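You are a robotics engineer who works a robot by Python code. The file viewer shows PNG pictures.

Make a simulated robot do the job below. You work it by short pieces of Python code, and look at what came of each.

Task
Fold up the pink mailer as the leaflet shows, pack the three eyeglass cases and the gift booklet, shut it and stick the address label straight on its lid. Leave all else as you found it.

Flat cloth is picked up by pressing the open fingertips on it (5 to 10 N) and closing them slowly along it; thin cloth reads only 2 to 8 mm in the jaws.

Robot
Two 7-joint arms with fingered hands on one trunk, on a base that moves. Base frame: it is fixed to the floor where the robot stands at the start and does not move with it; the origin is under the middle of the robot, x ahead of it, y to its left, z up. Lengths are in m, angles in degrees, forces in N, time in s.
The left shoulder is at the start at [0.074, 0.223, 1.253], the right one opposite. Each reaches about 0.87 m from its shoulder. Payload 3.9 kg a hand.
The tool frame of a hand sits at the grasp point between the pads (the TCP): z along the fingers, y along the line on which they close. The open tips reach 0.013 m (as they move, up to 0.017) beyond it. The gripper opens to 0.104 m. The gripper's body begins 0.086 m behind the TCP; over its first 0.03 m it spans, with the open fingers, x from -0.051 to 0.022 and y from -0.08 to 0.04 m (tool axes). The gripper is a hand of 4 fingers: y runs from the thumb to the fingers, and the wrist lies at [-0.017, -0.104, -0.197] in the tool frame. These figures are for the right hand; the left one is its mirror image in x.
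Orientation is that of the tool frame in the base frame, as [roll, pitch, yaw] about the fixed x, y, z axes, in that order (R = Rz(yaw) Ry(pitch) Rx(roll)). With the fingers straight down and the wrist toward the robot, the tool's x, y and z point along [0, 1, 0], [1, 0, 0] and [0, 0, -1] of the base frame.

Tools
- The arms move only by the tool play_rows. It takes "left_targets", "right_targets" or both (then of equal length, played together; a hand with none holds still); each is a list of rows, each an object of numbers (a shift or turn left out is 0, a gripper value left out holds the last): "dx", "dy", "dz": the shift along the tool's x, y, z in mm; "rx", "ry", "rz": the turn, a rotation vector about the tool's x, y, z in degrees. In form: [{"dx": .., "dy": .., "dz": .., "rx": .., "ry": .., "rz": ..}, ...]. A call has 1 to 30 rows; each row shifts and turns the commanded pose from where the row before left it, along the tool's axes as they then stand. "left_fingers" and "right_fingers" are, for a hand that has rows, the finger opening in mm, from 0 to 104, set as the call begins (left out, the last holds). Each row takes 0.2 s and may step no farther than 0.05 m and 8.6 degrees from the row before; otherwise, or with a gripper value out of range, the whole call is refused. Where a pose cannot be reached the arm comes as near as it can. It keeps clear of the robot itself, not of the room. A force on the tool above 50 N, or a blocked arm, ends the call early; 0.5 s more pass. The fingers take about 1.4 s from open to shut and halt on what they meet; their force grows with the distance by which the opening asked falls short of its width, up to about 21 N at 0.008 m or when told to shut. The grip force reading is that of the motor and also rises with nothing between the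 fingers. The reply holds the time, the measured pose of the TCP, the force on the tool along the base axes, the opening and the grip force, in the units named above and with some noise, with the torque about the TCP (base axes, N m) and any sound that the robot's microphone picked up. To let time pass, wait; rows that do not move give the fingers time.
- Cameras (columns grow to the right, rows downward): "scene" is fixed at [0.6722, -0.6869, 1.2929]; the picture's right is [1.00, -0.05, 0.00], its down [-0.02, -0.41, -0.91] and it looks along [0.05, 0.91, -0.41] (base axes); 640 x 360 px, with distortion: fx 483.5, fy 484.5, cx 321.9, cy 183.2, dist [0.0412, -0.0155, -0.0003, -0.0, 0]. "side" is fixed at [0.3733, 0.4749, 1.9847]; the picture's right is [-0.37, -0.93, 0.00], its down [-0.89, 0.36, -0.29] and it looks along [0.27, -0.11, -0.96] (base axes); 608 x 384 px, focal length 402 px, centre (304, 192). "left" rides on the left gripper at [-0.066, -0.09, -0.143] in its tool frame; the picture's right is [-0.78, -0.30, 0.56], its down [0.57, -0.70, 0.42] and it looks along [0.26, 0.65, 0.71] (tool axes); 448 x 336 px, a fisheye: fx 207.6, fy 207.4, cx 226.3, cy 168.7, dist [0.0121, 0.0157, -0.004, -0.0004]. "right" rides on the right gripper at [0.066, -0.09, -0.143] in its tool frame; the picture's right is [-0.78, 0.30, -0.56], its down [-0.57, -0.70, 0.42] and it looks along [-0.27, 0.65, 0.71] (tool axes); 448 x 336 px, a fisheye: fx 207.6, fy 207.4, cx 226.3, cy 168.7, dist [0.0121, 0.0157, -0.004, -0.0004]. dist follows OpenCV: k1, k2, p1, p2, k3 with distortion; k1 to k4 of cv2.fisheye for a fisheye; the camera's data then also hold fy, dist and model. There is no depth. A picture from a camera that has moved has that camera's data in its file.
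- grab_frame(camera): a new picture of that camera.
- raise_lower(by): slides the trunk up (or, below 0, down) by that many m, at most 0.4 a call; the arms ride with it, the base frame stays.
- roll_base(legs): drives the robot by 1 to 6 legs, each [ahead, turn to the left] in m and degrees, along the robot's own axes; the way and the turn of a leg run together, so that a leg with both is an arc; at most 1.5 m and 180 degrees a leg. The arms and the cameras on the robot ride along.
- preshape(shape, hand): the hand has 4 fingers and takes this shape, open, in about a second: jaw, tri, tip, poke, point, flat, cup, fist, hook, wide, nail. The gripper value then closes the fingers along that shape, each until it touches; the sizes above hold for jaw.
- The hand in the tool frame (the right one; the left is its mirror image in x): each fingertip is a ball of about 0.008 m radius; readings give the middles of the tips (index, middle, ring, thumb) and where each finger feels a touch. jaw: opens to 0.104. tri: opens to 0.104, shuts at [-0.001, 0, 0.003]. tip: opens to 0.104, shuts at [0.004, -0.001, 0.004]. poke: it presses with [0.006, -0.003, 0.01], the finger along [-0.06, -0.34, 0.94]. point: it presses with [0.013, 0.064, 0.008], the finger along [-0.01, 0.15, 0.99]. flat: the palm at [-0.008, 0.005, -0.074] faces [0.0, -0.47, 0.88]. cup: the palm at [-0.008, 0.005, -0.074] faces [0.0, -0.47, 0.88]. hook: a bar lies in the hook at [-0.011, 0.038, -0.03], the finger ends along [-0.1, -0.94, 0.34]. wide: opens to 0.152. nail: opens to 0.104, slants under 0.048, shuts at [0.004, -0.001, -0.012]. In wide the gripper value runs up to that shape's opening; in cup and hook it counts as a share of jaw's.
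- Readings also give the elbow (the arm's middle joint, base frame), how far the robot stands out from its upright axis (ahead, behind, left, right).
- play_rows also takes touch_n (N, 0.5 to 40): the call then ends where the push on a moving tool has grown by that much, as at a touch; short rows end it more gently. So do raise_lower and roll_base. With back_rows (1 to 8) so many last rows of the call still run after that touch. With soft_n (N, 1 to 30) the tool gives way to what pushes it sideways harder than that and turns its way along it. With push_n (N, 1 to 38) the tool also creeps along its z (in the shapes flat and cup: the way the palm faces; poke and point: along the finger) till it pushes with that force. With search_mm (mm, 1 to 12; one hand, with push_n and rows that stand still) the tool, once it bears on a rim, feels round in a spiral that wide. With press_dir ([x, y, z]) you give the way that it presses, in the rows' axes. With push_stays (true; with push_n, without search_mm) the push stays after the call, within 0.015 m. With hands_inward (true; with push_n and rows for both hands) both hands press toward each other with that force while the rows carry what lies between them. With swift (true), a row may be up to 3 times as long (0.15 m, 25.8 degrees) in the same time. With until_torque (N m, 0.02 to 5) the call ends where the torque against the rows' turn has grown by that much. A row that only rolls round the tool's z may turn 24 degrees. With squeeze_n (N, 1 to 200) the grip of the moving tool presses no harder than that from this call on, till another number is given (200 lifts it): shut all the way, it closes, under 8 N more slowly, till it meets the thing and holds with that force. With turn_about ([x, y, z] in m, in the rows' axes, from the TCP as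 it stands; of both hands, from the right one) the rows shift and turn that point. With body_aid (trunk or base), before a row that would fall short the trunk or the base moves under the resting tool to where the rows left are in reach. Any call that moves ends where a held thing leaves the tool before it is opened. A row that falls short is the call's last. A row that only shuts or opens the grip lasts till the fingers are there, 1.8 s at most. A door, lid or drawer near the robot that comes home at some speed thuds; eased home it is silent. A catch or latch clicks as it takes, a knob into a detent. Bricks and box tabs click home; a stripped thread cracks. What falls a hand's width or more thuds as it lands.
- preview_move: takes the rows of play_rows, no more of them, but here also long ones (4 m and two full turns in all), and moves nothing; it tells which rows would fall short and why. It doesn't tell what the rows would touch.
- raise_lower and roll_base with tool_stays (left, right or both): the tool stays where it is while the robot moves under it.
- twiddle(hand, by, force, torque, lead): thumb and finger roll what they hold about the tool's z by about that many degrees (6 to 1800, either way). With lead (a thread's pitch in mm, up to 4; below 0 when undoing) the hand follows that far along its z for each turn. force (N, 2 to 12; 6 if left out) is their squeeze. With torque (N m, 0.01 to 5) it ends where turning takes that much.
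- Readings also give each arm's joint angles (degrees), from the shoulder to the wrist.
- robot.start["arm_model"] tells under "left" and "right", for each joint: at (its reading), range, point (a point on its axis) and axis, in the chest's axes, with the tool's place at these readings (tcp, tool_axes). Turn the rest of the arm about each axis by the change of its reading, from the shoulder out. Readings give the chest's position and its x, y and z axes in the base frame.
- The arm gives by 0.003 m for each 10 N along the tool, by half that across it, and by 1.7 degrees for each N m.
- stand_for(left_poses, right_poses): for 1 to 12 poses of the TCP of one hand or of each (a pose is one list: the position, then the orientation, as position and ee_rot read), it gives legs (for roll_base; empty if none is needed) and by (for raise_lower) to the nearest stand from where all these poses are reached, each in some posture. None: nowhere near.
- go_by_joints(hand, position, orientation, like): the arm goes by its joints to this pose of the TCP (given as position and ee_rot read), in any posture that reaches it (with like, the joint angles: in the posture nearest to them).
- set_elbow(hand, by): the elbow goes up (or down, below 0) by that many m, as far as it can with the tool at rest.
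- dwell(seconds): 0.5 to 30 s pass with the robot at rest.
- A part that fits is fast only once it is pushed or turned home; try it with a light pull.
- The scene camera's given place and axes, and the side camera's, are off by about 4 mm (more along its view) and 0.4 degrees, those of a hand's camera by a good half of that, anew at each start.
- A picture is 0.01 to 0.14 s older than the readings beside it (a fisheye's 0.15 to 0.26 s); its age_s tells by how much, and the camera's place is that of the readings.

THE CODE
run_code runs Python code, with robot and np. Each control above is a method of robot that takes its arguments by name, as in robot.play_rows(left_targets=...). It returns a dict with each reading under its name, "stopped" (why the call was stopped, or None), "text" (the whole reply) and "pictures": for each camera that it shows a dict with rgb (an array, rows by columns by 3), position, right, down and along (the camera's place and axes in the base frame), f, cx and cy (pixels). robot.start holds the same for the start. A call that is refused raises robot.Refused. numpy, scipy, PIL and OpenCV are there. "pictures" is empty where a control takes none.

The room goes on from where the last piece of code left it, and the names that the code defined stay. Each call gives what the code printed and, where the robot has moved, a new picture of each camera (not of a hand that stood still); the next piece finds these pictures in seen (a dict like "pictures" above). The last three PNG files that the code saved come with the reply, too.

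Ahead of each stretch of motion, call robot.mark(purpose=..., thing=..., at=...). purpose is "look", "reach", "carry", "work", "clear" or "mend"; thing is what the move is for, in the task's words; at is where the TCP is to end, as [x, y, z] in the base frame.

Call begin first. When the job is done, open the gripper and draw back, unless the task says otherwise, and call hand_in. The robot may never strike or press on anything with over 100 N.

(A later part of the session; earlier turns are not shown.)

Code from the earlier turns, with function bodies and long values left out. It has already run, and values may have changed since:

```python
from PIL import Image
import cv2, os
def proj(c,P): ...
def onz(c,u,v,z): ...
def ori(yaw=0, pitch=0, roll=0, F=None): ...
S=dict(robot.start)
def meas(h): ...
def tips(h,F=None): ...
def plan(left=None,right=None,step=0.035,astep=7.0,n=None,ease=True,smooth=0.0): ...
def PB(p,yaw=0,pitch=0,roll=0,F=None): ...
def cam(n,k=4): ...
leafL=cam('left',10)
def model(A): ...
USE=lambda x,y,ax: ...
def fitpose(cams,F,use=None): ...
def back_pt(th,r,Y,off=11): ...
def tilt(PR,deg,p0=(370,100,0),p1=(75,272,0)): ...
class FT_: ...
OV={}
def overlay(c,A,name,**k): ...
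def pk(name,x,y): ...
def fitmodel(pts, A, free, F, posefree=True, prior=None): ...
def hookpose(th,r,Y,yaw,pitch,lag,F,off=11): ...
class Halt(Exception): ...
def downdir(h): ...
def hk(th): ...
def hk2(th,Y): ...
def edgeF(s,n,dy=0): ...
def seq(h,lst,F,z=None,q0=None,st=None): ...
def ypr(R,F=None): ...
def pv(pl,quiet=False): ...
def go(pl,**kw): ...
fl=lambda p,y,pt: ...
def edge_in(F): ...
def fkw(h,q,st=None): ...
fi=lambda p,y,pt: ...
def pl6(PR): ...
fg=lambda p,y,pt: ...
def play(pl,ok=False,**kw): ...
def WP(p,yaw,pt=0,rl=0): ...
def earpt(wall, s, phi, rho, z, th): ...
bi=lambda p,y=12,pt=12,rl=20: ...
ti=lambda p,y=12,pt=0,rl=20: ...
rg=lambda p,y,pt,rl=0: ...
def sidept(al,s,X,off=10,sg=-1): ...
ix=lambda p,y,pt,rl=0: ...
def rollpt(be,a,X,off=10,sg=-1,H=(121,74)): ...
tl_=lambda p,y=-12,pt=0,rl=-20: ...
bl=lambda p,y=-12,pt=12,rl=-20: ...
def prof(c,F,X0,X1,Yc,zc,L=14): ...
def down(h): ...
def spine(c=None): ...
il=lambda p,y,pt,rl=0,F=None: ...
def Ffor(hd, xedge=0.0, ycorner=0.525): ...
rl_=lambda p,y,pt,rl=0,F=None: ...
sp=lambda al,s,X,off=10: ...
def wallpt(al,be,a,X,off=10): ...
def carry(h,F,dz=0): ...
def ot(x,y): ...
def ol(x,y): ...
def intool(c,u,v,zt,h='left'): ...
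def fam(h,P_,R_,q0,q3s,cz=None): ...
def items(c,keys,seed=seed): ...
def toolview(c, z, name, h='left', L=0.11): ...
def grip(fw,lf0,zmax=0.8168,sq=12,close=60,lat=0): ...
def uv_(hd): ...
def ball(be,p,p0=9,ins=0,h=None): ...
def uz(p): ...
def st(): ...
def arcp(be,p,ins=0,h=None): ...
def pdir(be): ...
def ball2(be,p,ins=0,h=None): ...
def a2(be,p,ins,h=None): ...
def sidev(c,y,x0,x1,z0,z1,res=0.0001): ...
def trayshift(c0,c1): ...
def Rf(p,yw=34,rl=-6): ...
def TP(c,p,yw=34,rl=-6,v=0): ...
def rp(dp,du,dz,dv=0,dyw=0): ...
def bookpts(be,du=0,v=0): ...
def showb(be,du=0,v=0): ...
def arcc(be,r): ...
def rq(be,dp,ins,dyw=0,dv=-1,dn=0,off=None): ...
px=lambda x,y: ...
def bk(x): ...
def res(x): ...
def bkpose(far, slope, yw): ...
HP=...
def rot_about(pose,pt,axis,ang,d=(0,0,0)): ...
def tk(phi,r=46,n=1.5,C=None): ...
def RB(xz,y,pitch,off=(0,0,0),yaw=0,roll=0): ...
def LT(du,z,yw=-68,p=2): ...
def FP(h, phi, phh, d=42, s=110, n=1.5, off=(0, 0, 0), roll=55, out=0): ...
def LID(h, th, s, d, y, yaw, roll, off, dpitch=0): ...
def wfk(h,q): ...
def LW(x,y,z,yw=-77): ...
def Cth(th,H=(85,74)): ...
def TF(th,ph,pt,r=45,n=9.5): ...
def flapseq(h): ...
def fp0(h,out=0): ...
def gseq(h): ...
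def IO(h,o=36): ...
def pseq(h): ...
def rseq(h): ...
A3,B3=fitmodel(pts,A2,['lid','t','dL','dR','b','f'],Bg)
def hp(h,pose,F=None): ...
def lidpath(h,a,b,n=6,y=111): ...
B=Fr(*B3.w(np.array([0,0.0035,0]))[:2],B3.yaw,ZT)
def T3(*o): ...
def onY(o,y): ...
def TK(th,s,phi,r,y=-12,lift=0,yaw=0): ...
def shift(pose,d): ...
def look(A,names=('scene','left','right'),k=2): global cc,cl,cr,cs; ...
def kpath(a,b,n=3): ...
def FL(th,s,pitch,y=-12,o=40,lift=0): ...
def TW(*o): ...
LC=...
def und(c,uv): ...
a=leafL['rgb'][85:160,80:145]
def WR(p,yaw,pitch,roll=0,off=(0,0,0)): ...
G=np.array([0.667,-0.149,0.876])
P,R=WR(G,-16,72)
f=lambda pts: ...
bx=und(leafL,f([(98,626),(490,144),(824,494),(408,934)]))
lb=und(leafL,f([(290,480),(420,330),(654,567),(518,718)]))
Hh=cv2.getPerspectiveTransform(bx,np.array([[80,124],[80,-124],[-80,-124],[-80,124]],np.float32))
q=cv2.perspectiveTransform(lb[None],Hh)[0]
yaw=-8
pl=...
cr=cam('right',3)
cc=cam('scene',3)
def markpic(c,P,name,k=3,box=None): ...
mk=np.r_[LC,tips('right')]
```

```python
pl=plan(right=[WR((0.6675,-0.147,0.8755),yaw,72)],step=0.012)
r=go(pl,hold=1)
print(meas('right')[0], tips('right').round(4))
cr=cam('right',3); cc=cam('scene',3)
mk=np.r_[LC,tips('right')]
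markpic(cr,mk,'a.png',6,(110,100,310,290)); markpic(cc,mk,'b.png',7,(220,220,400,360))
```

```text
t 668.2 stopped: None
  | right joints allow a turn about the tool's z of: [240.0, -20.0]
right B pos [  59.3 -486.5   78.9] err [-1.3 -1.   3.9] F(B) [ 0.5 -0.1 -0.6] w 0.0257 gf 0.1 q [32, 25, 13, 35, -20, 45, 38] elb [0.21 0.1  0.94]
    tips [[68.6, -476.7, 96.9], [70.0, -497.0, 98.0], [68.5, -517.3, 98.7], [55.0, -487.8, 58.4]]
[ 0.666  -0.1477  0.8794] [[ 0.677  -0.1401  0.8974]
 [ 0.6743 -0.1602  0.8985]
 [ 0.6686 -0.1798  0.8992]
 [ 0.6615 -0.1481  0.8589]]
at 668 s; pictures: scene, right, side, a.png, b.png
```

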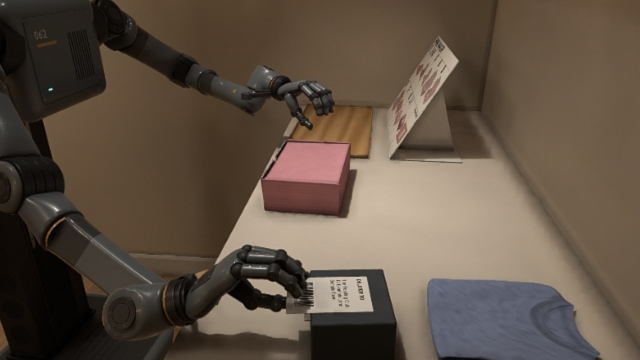

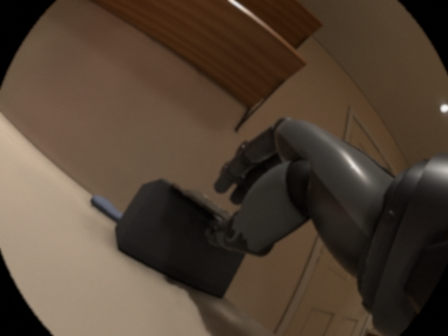

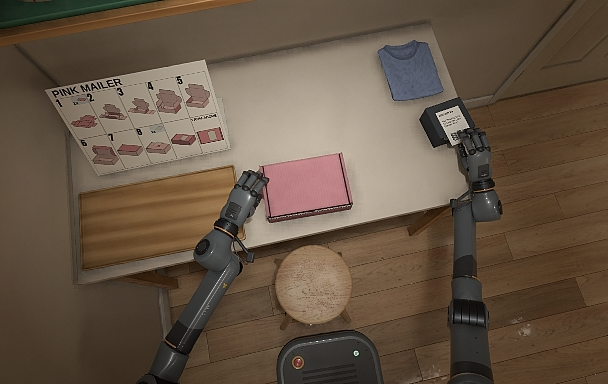

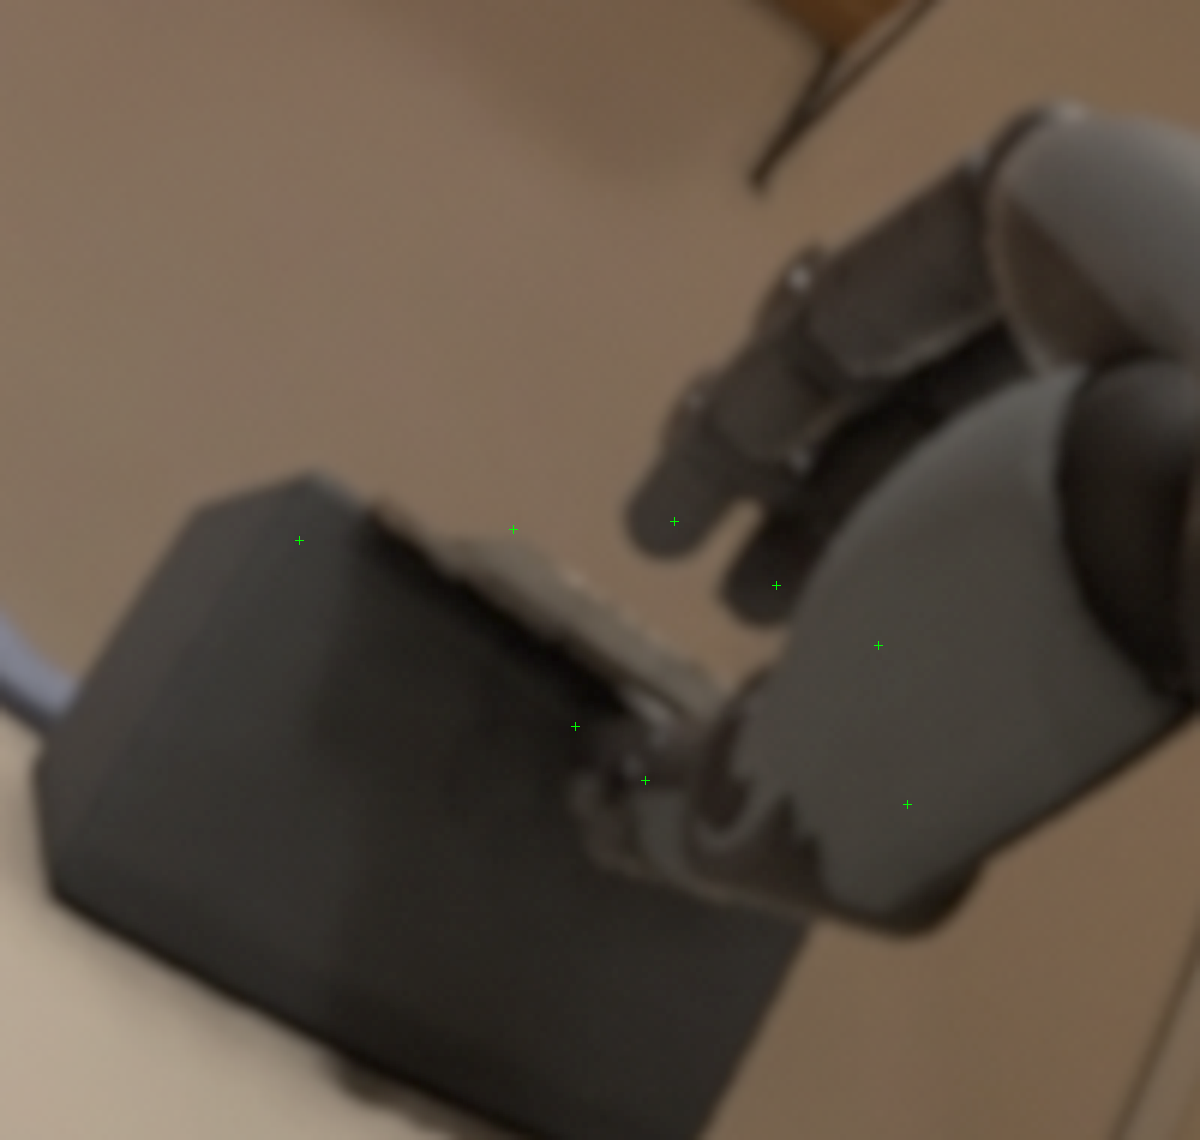

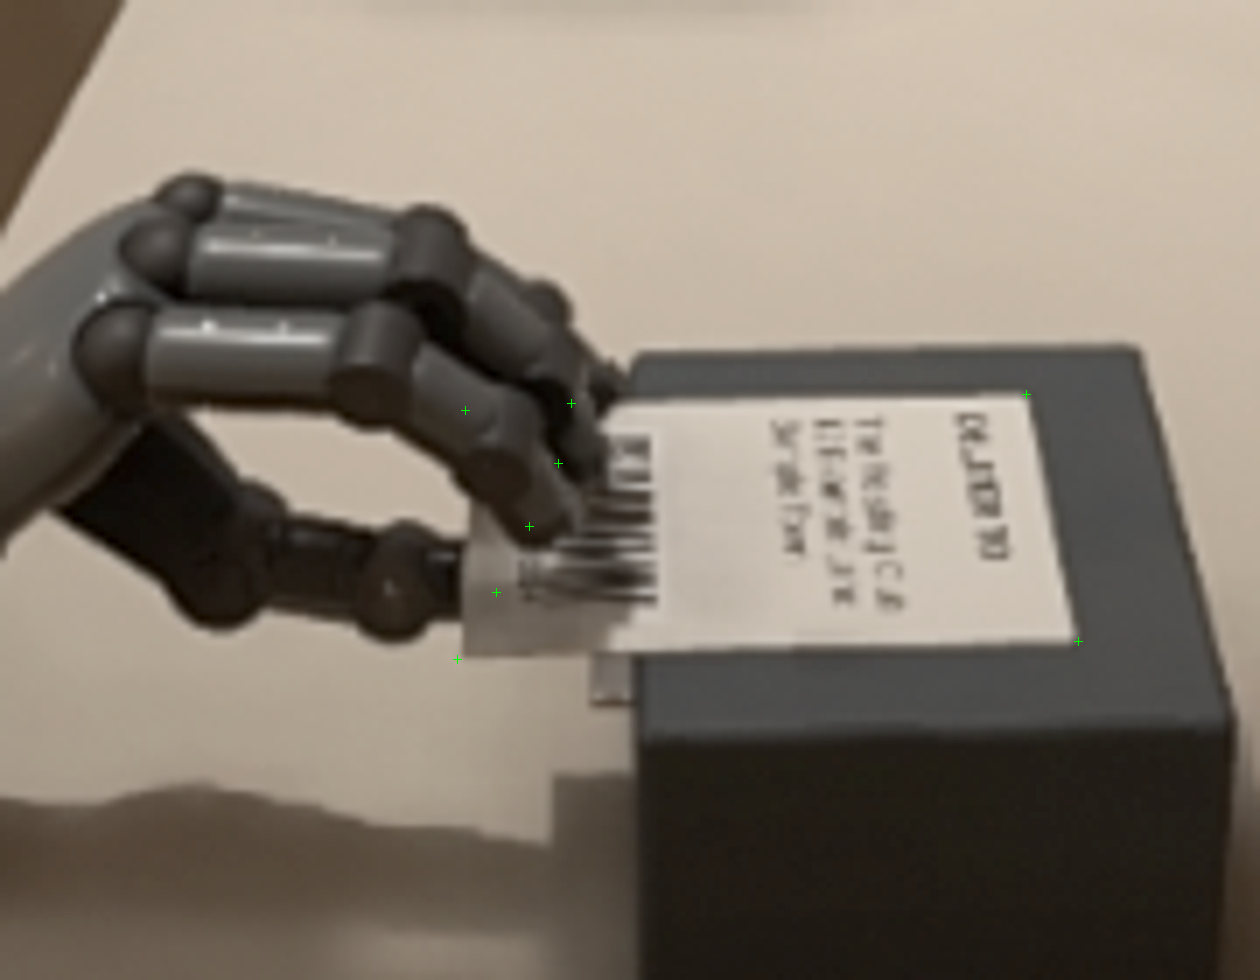

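```python
pl=plan(right=[WR((0.6675,-0.147,0.874),yaw,72)],step=0.012)
r=go(pl,rf=0,hold=6,squeeze_n=14)
print(meas('right')[0], tips('right').round(4), S['right_touch'])
cr=cam('right',3); cc=cam('scene',3); cs=cam('side',3)
mk=np.r_[LC,tips('right')]
markpic(cr,mk,'a.png',6,(110,100,310,290)); markpic(cc,mk,'b.png',7,(220,220,400,360))
```

```text
t 670.0 stopped: None
  | left_mean force: [-0.02, -0.19, 0.04]
  | right_mean force: [0.22, -0.36, 0.68]
  | right_touch: [[0.0067, 0.0003, 0.0059], [-0.0108, 0.0002, 0.0045], [-0.0299, -0.0005, 0.001], [-0.0004, -0.0017, 0.001]]
  | right joints allow a turn about the tool's z of: [230.0, -20.0]
right B pos [  59.8 -486.3   77.8] err [-0.8 -0.9  4.3] F(B) [ 1.8 -0.6  2.8] w 0.0 gf 14.0 q [32, 25, 13, 34, -20, 45, 37] elb [0.21 0.1  0.93]
    tips [[64.3, -479.2, 81.5], [65.7, -496.7, 82.9], [64.3, -516.8, 81.9], [60.5, -486.5, 69.2]]
    touch(B) right [[65.1, -479.3, 76.2], [64.8, -496.9, 76.7], [62.4, -516.1, 77.2], [60.3, -486.7, 75.9]]
[ 0.6665 -0.1477  0.8783] [[ 0.6723 -0.1417  0.882 ]
 [ 0.6701 -0.159   0.8834]
 [ 0.6647 -0.1784  0.8824]
 [ 0.6671 -0.1479  0.8697]] [[0.0067, 0.0003, 0.0059], [-0.0108, 0.0002, 0.0045], [-0.0299, -0.0005, 0.001], [-0.0004, -0.0017, 0.001]]
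at 670 s; pictures: scene, right, side, a.png, b.png
```

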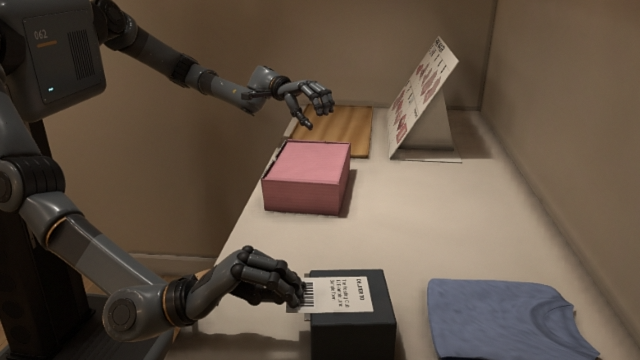

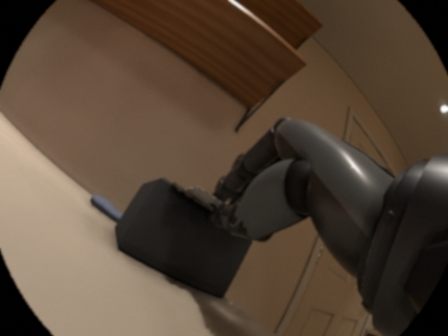

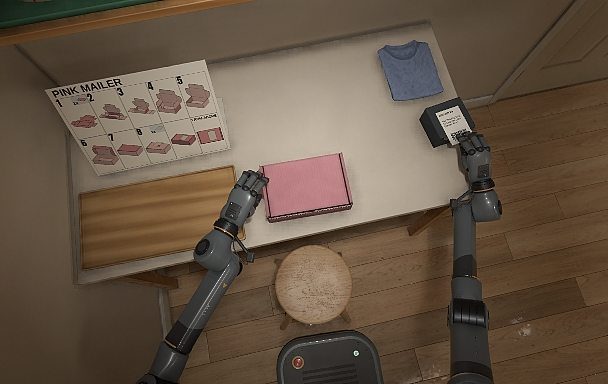

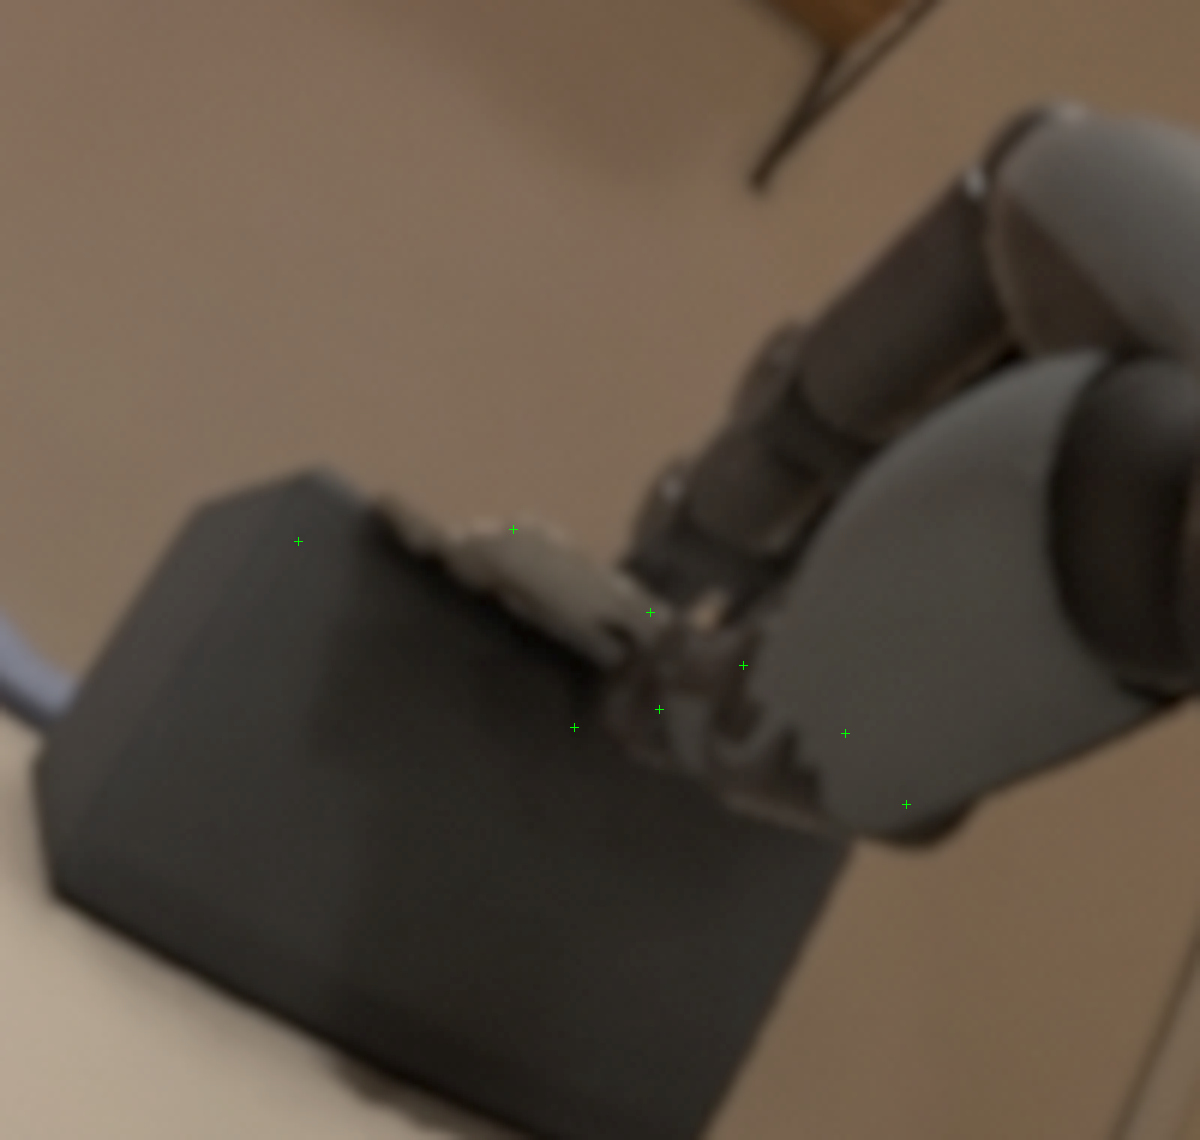

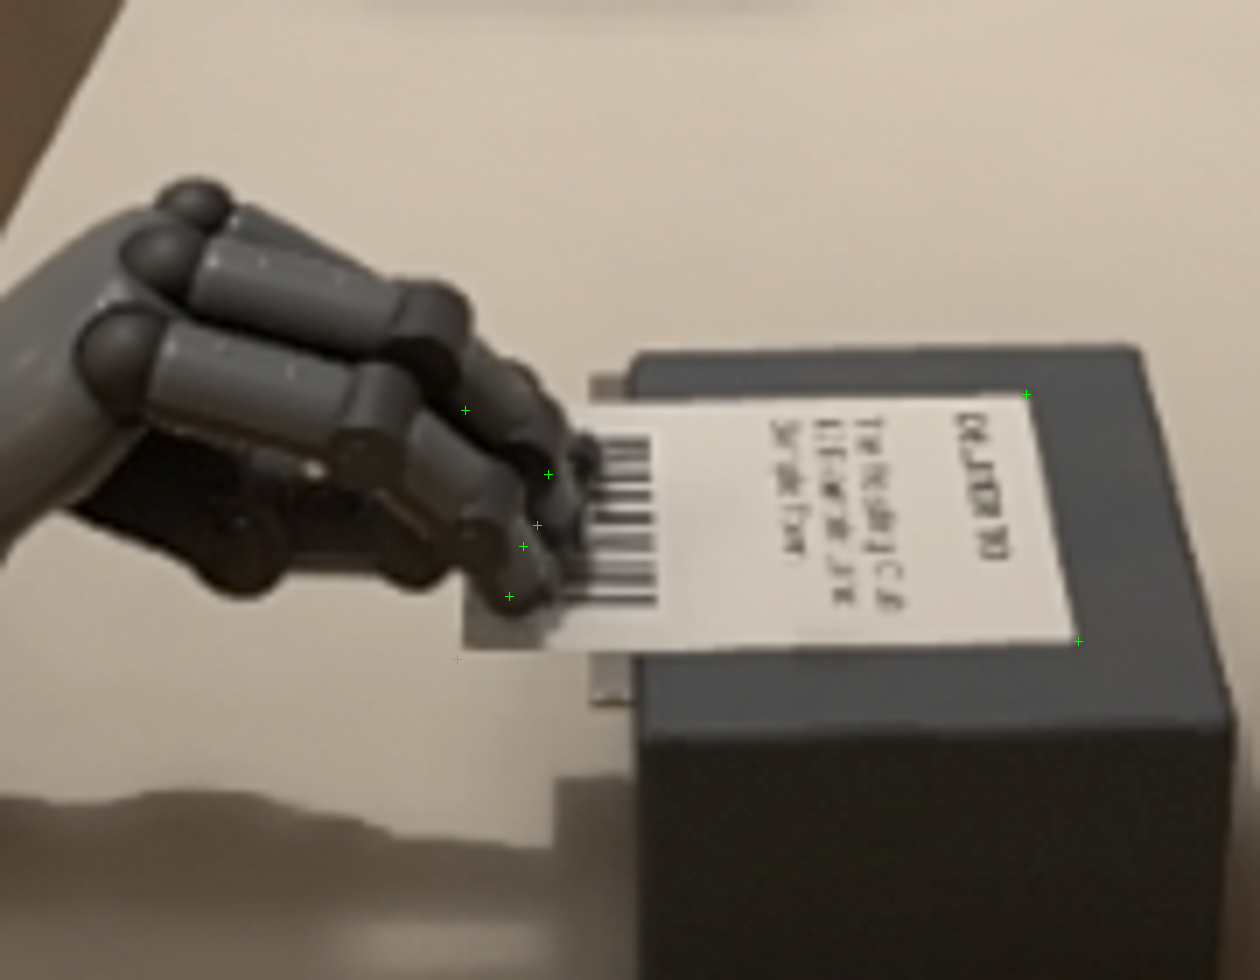

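```python
robot.mark(purpose='work',thing='address label',at=[0.681,-0.147,0.93])
pl=plan(right=[WR((0.6725,-0.147,0.898),yaw,67)],step=0.006,ease=False)
r=go(pl,touch_n=8,ok=True)
print(meas('right')[0], tips('right').round(4), S['right_touch'])
cr=cam('right',3); cc=cam('scene',3); cs=cam('side',3)
mk=np.r_[LC,tips('right')]
markpic(cr,mk,'a.png',6,(110,100,310,290)); markpic(cc,mk,'b.png',7,(220,220,400,360))
```

```text
t 671.4 stopped: None
  | right_touch: [[0.0069, -0.0011, 0.0045], [-0.0123, 0.001, 0.0032], -, [-0.0001, -0.0006, 0.003]]
  | right joints allow a turn about the tool's z of: [230.0, -40.0]
right B pos [  63.3 -483.6  100.7] err [-2.2  0.9  3.2] F(B) [0.5 0.3 0.5] w 0.0 gf 14.1 q [28, 28, 10, 44, -24, 35, 46] elb [0.19 0.1  0.93]
    tips [[67.7, -476.4, 102.6], [69.6, -493.9, 105.3], [64.5, -512.4, 102.2], [63.0, -484.4, 94.7]]
    touch(B) right [[66.6, -476.5, 97.9], [67.4, -495.6, 100.4], None, [65.9, -483.5, 99.0]]
[ 0.6705 -0.1457  0.9012] [[ 0.6763 -0.1395  0.9031]
 [ 0.6746 -0.1571  0.9058]
 [ 0.6657 -0.1741  0.9027]
 [ 0.67   -0.1465  0.8952]] [[0.0069, -0.0011, 0.0045], [-0.0123, 0.001, 0.0032], None, [-0.0001, -0.0006, 0.003]]
at 671 s; pictures: scene, right, side, a.png, b.png
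```

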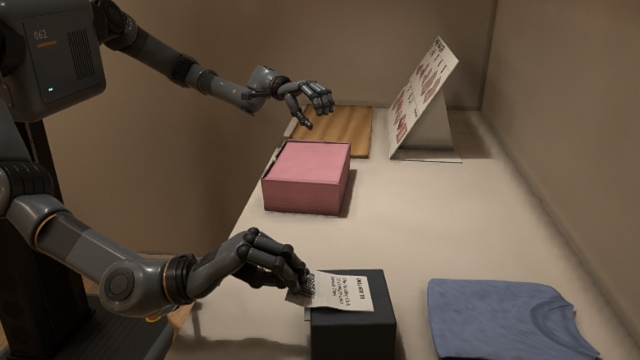

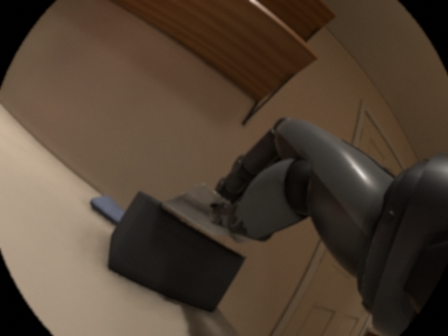

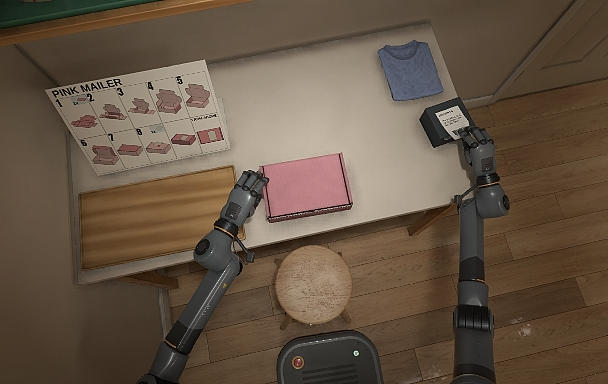

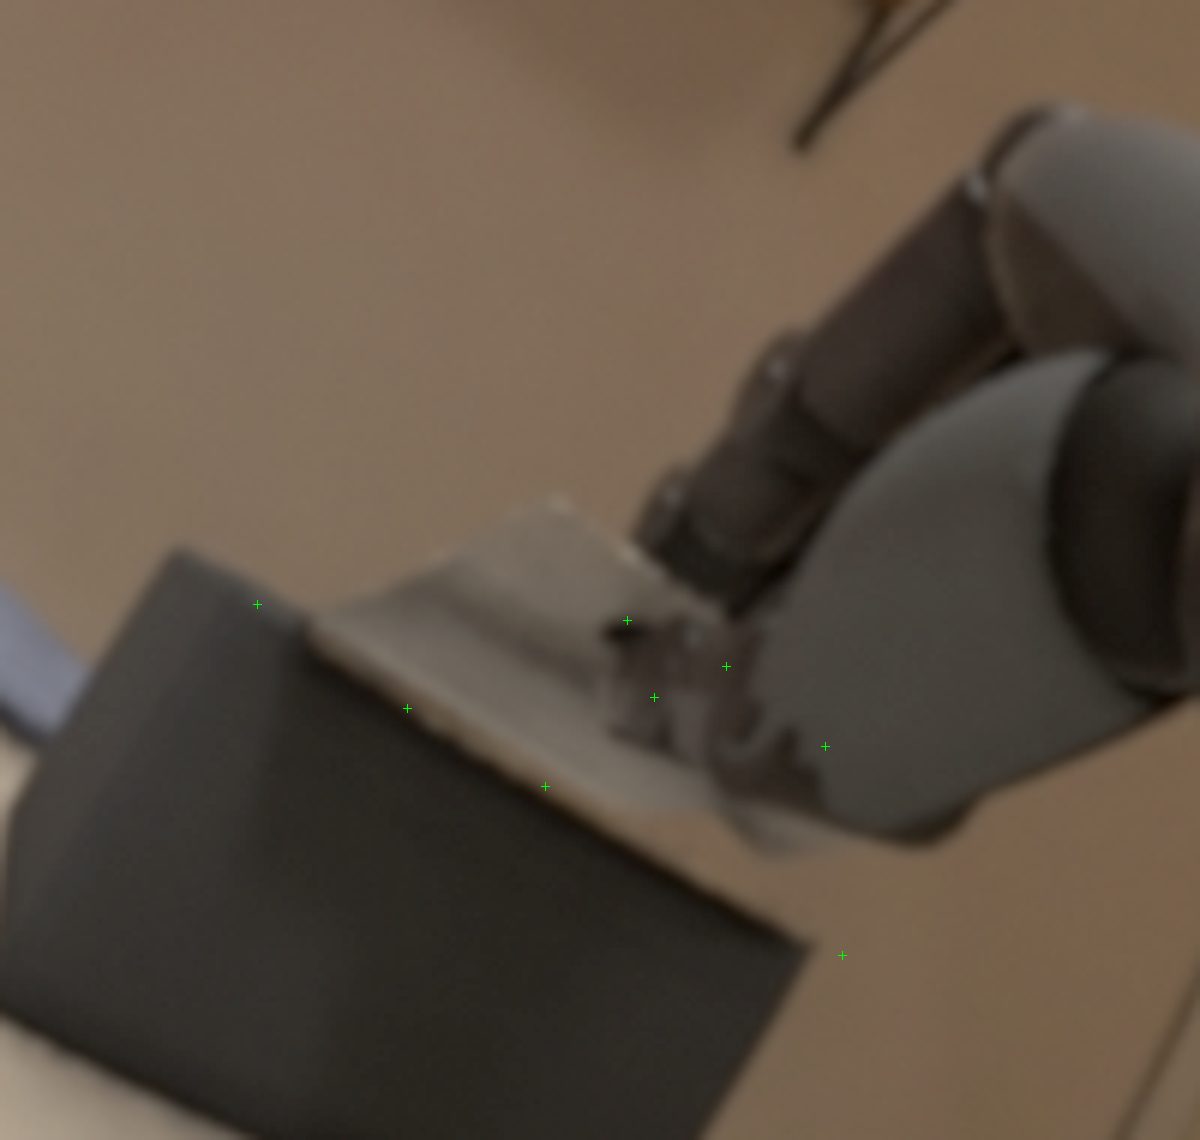

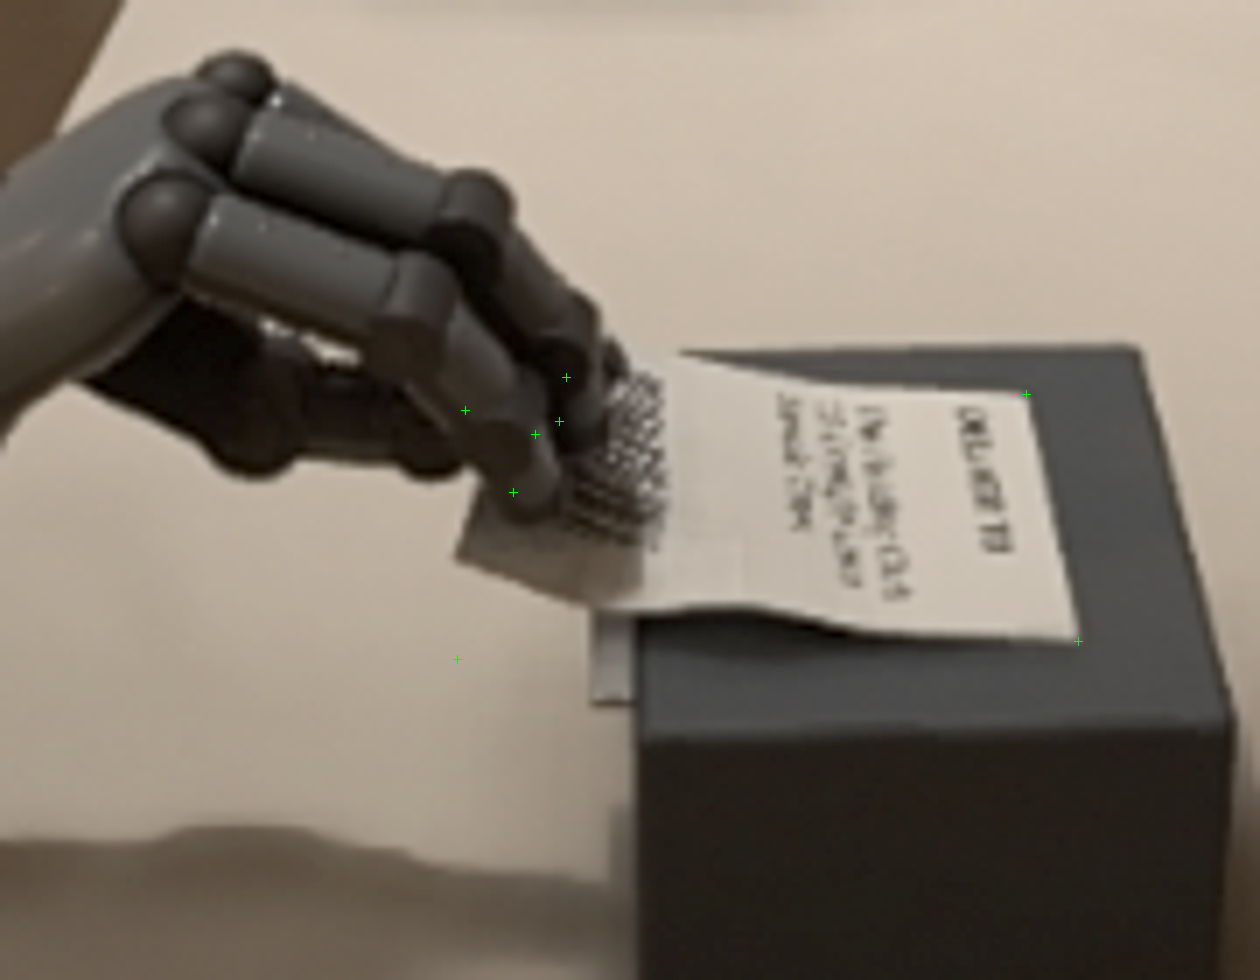

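```python
pl=plan(right=[WR((0.682,-0.147,0.932),yaw,68),WR((0.682,-0.147,0.952),yaw,70)],step=0.008,ease=False)
r=go(pl,hold=2,ok=True)
print(meas('right')[0], tips('right').round(4), S['right_touch'])
cr=cam('right',3); cc=cam('scene',3); cs=cam('side',3)
mk=np.r_[LC,tips('right')]
markpic(cr,mk,'a.png',6,(110,100,310,290)); markpic(cc,mk,'b.png',7,(230,190,410,330)); markpic(cs,mk,'c.png',14,(420,85,505,165))
```

```text
t 673.3 stopped: None
  | left_mean force: [0.12, -0.22, -0.33]
  | right_mean force: [-0.58, 0.19, 0.19]
  | right_touch: [[0.007, -0.0012, 0.0041], [-0.0122, 0.0002, 0.0032], -, [0.0004, -0.0008, 0.003]]
  | right joints allow a turn about the tool's z of: [230.0, -50.0]
right B pos [  72.6 -484.   155.4] err [-2.2 -1.5  3.9] F(B) [0.4 0.3 0.2] w 0.0 gf 13.9 q [30, 29, 10, 49, -24, 31, 49] elb [0.2  0.09 0.94]
    tips [[76.9, -476.8, 157.6], [78.7, -494.3, 160.3], [73.6, -512.8, 156.8], [72.6, -484.8, 149.4]]
    touch(B) right [[75.6, -476.8, 152.9], [76.4, -496.0, 154.5], None, [75.1, -483.4, 153.6]]
[ 0.6795 -0.148   0.9559] [[ 0.6852 -0.1418  0.9581]
 [ 0.6833 -0.1594  0.9608]
 [ 0.6746 -0.1764  0.9573]
 [ 0.6793 -0.1488  0.9499]] [[0.007, -0.0012, 0.0041], [-0.0122, 0.0002, 0.0032], None, [0.0004, -0.0008, 0.003]]
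at 673 s; pictures: scene, right, side, a.png, b.png, c.png
```

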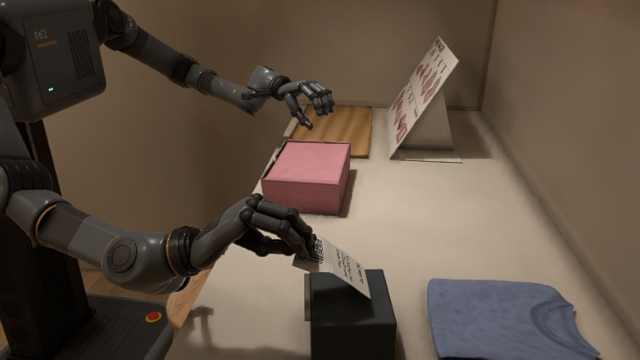

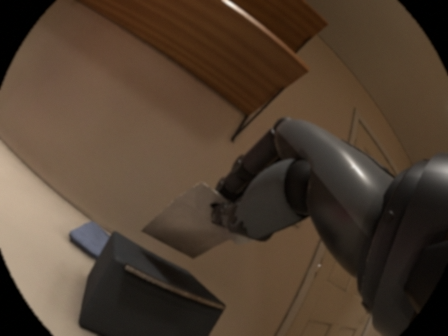

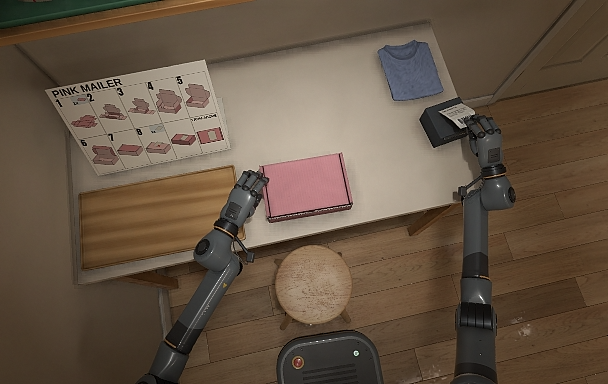

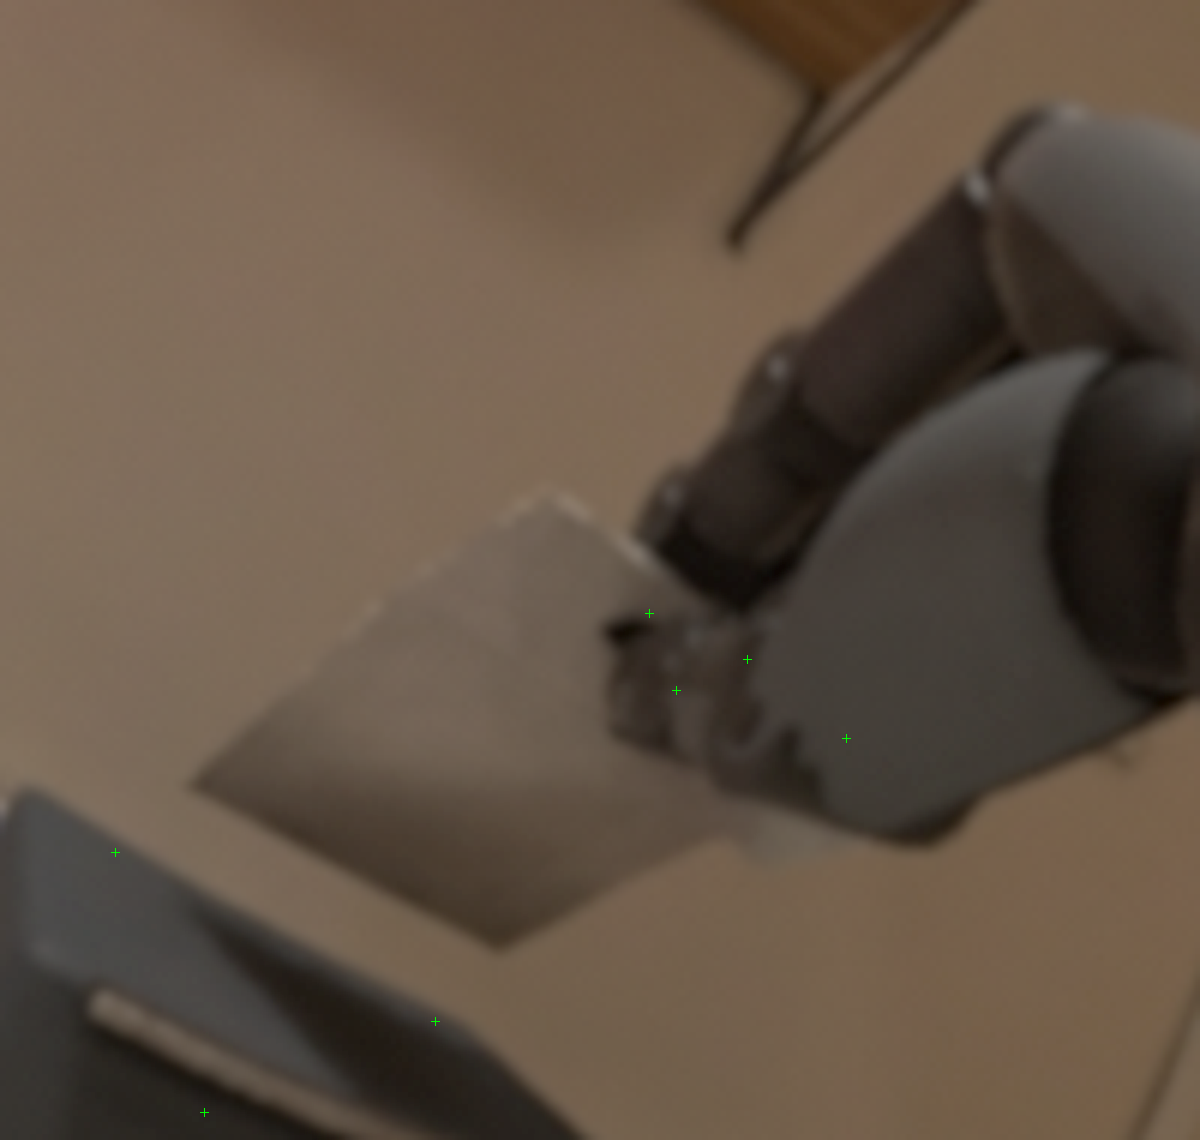

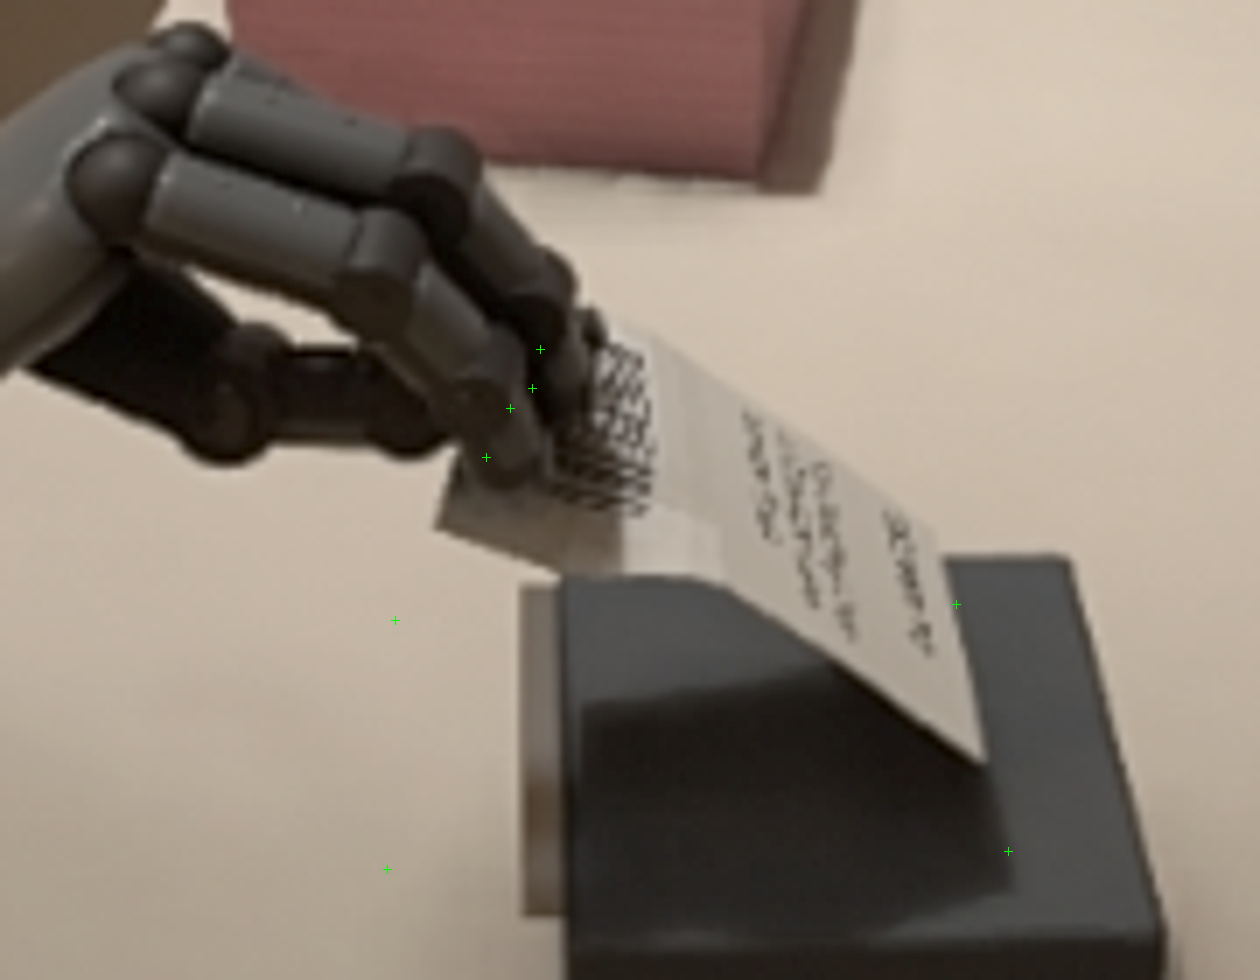

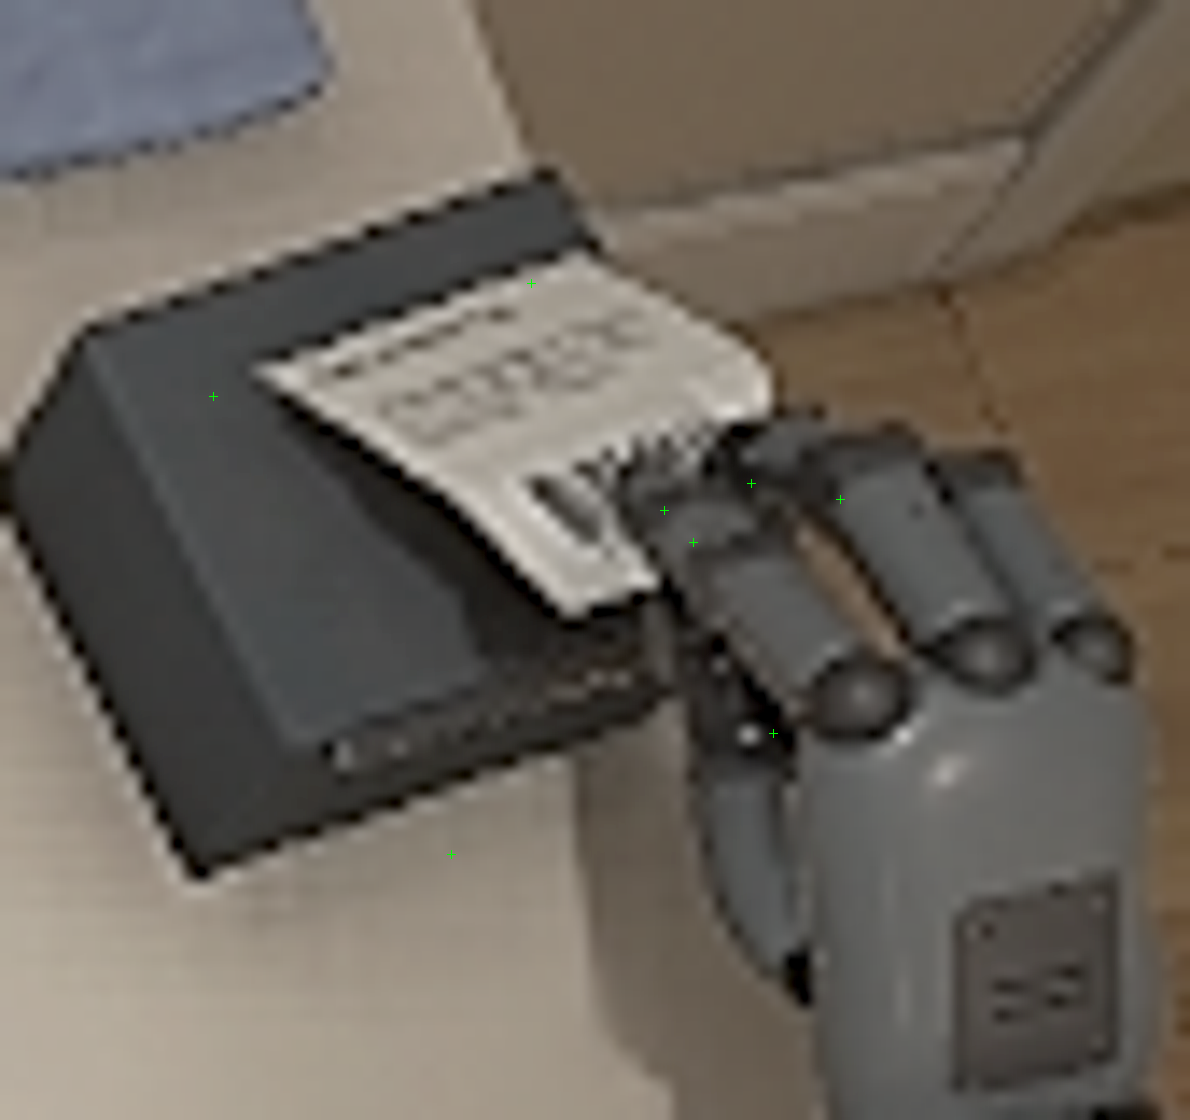

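```python
FLc=TW(pk('a.png',190,783),pk('b.png',936,533),pk('c.png',250,370)); FRc=TW(pk('a.png',500,950),pk('b.png',988,768),pk('c.png',585,250))
NL=TW(pk('a.png',548,487),pk('c.png',565,618)); NR=TW(pk('b.png',434,527),pk('a.png',1128,765))
P,R=meas('right'); LT=(np.array([NL,NR,FRc,FLc])-P)@R; print((LT*1000).round(1)); print(np.linalg.norm(FLc-FRc),np.degrees(np.arctan2(*(FLc-FRc)[[0,1]])))
A5=dict(A3,dL=90,dR=90,b=90,lid=90.5,t=90,f=88.5)
overlay(cs,A5,'a.png',only=['floor','lid','f','b','sR','sL']); overlay(cc,A5,'b.png',only=['floor','lid','f','b','sR','sL'])
cl=cam('left',3); overlay(cl,A5,'c.png',only=['floor','lid','f','b','sR','sL'])
```

```text
[ 0.7663 -0.1149  0.8956] [array([-1.8, -0.3]), array([ 0.3, -0. ]), array([ 0.8, -0.1])]
[ 0.7649 -0.192   0.8977] [array([-0., -0.]), array([ 0.1, -0. ]), array([0.1, 0. ])]
[ 0.6708 -0.112   0.9598] [array([-1.2, -0.2]), array([ 0.4, -0. ])]
[ 0.6659 -0.2303  0.9801] [array([ 0.1, -0.2]), array([0.1, 0.2])]
[[ 34.3  -1.  -14.2]
 [-83.5  22.   -9.9]
 [-31.3 -23.5 105.3]
 [ 45.3 -28.6  96.9]]
0.07717927310731472 1.03008104161534
at 673 s; pictures: a.png, b.png, c.png
```

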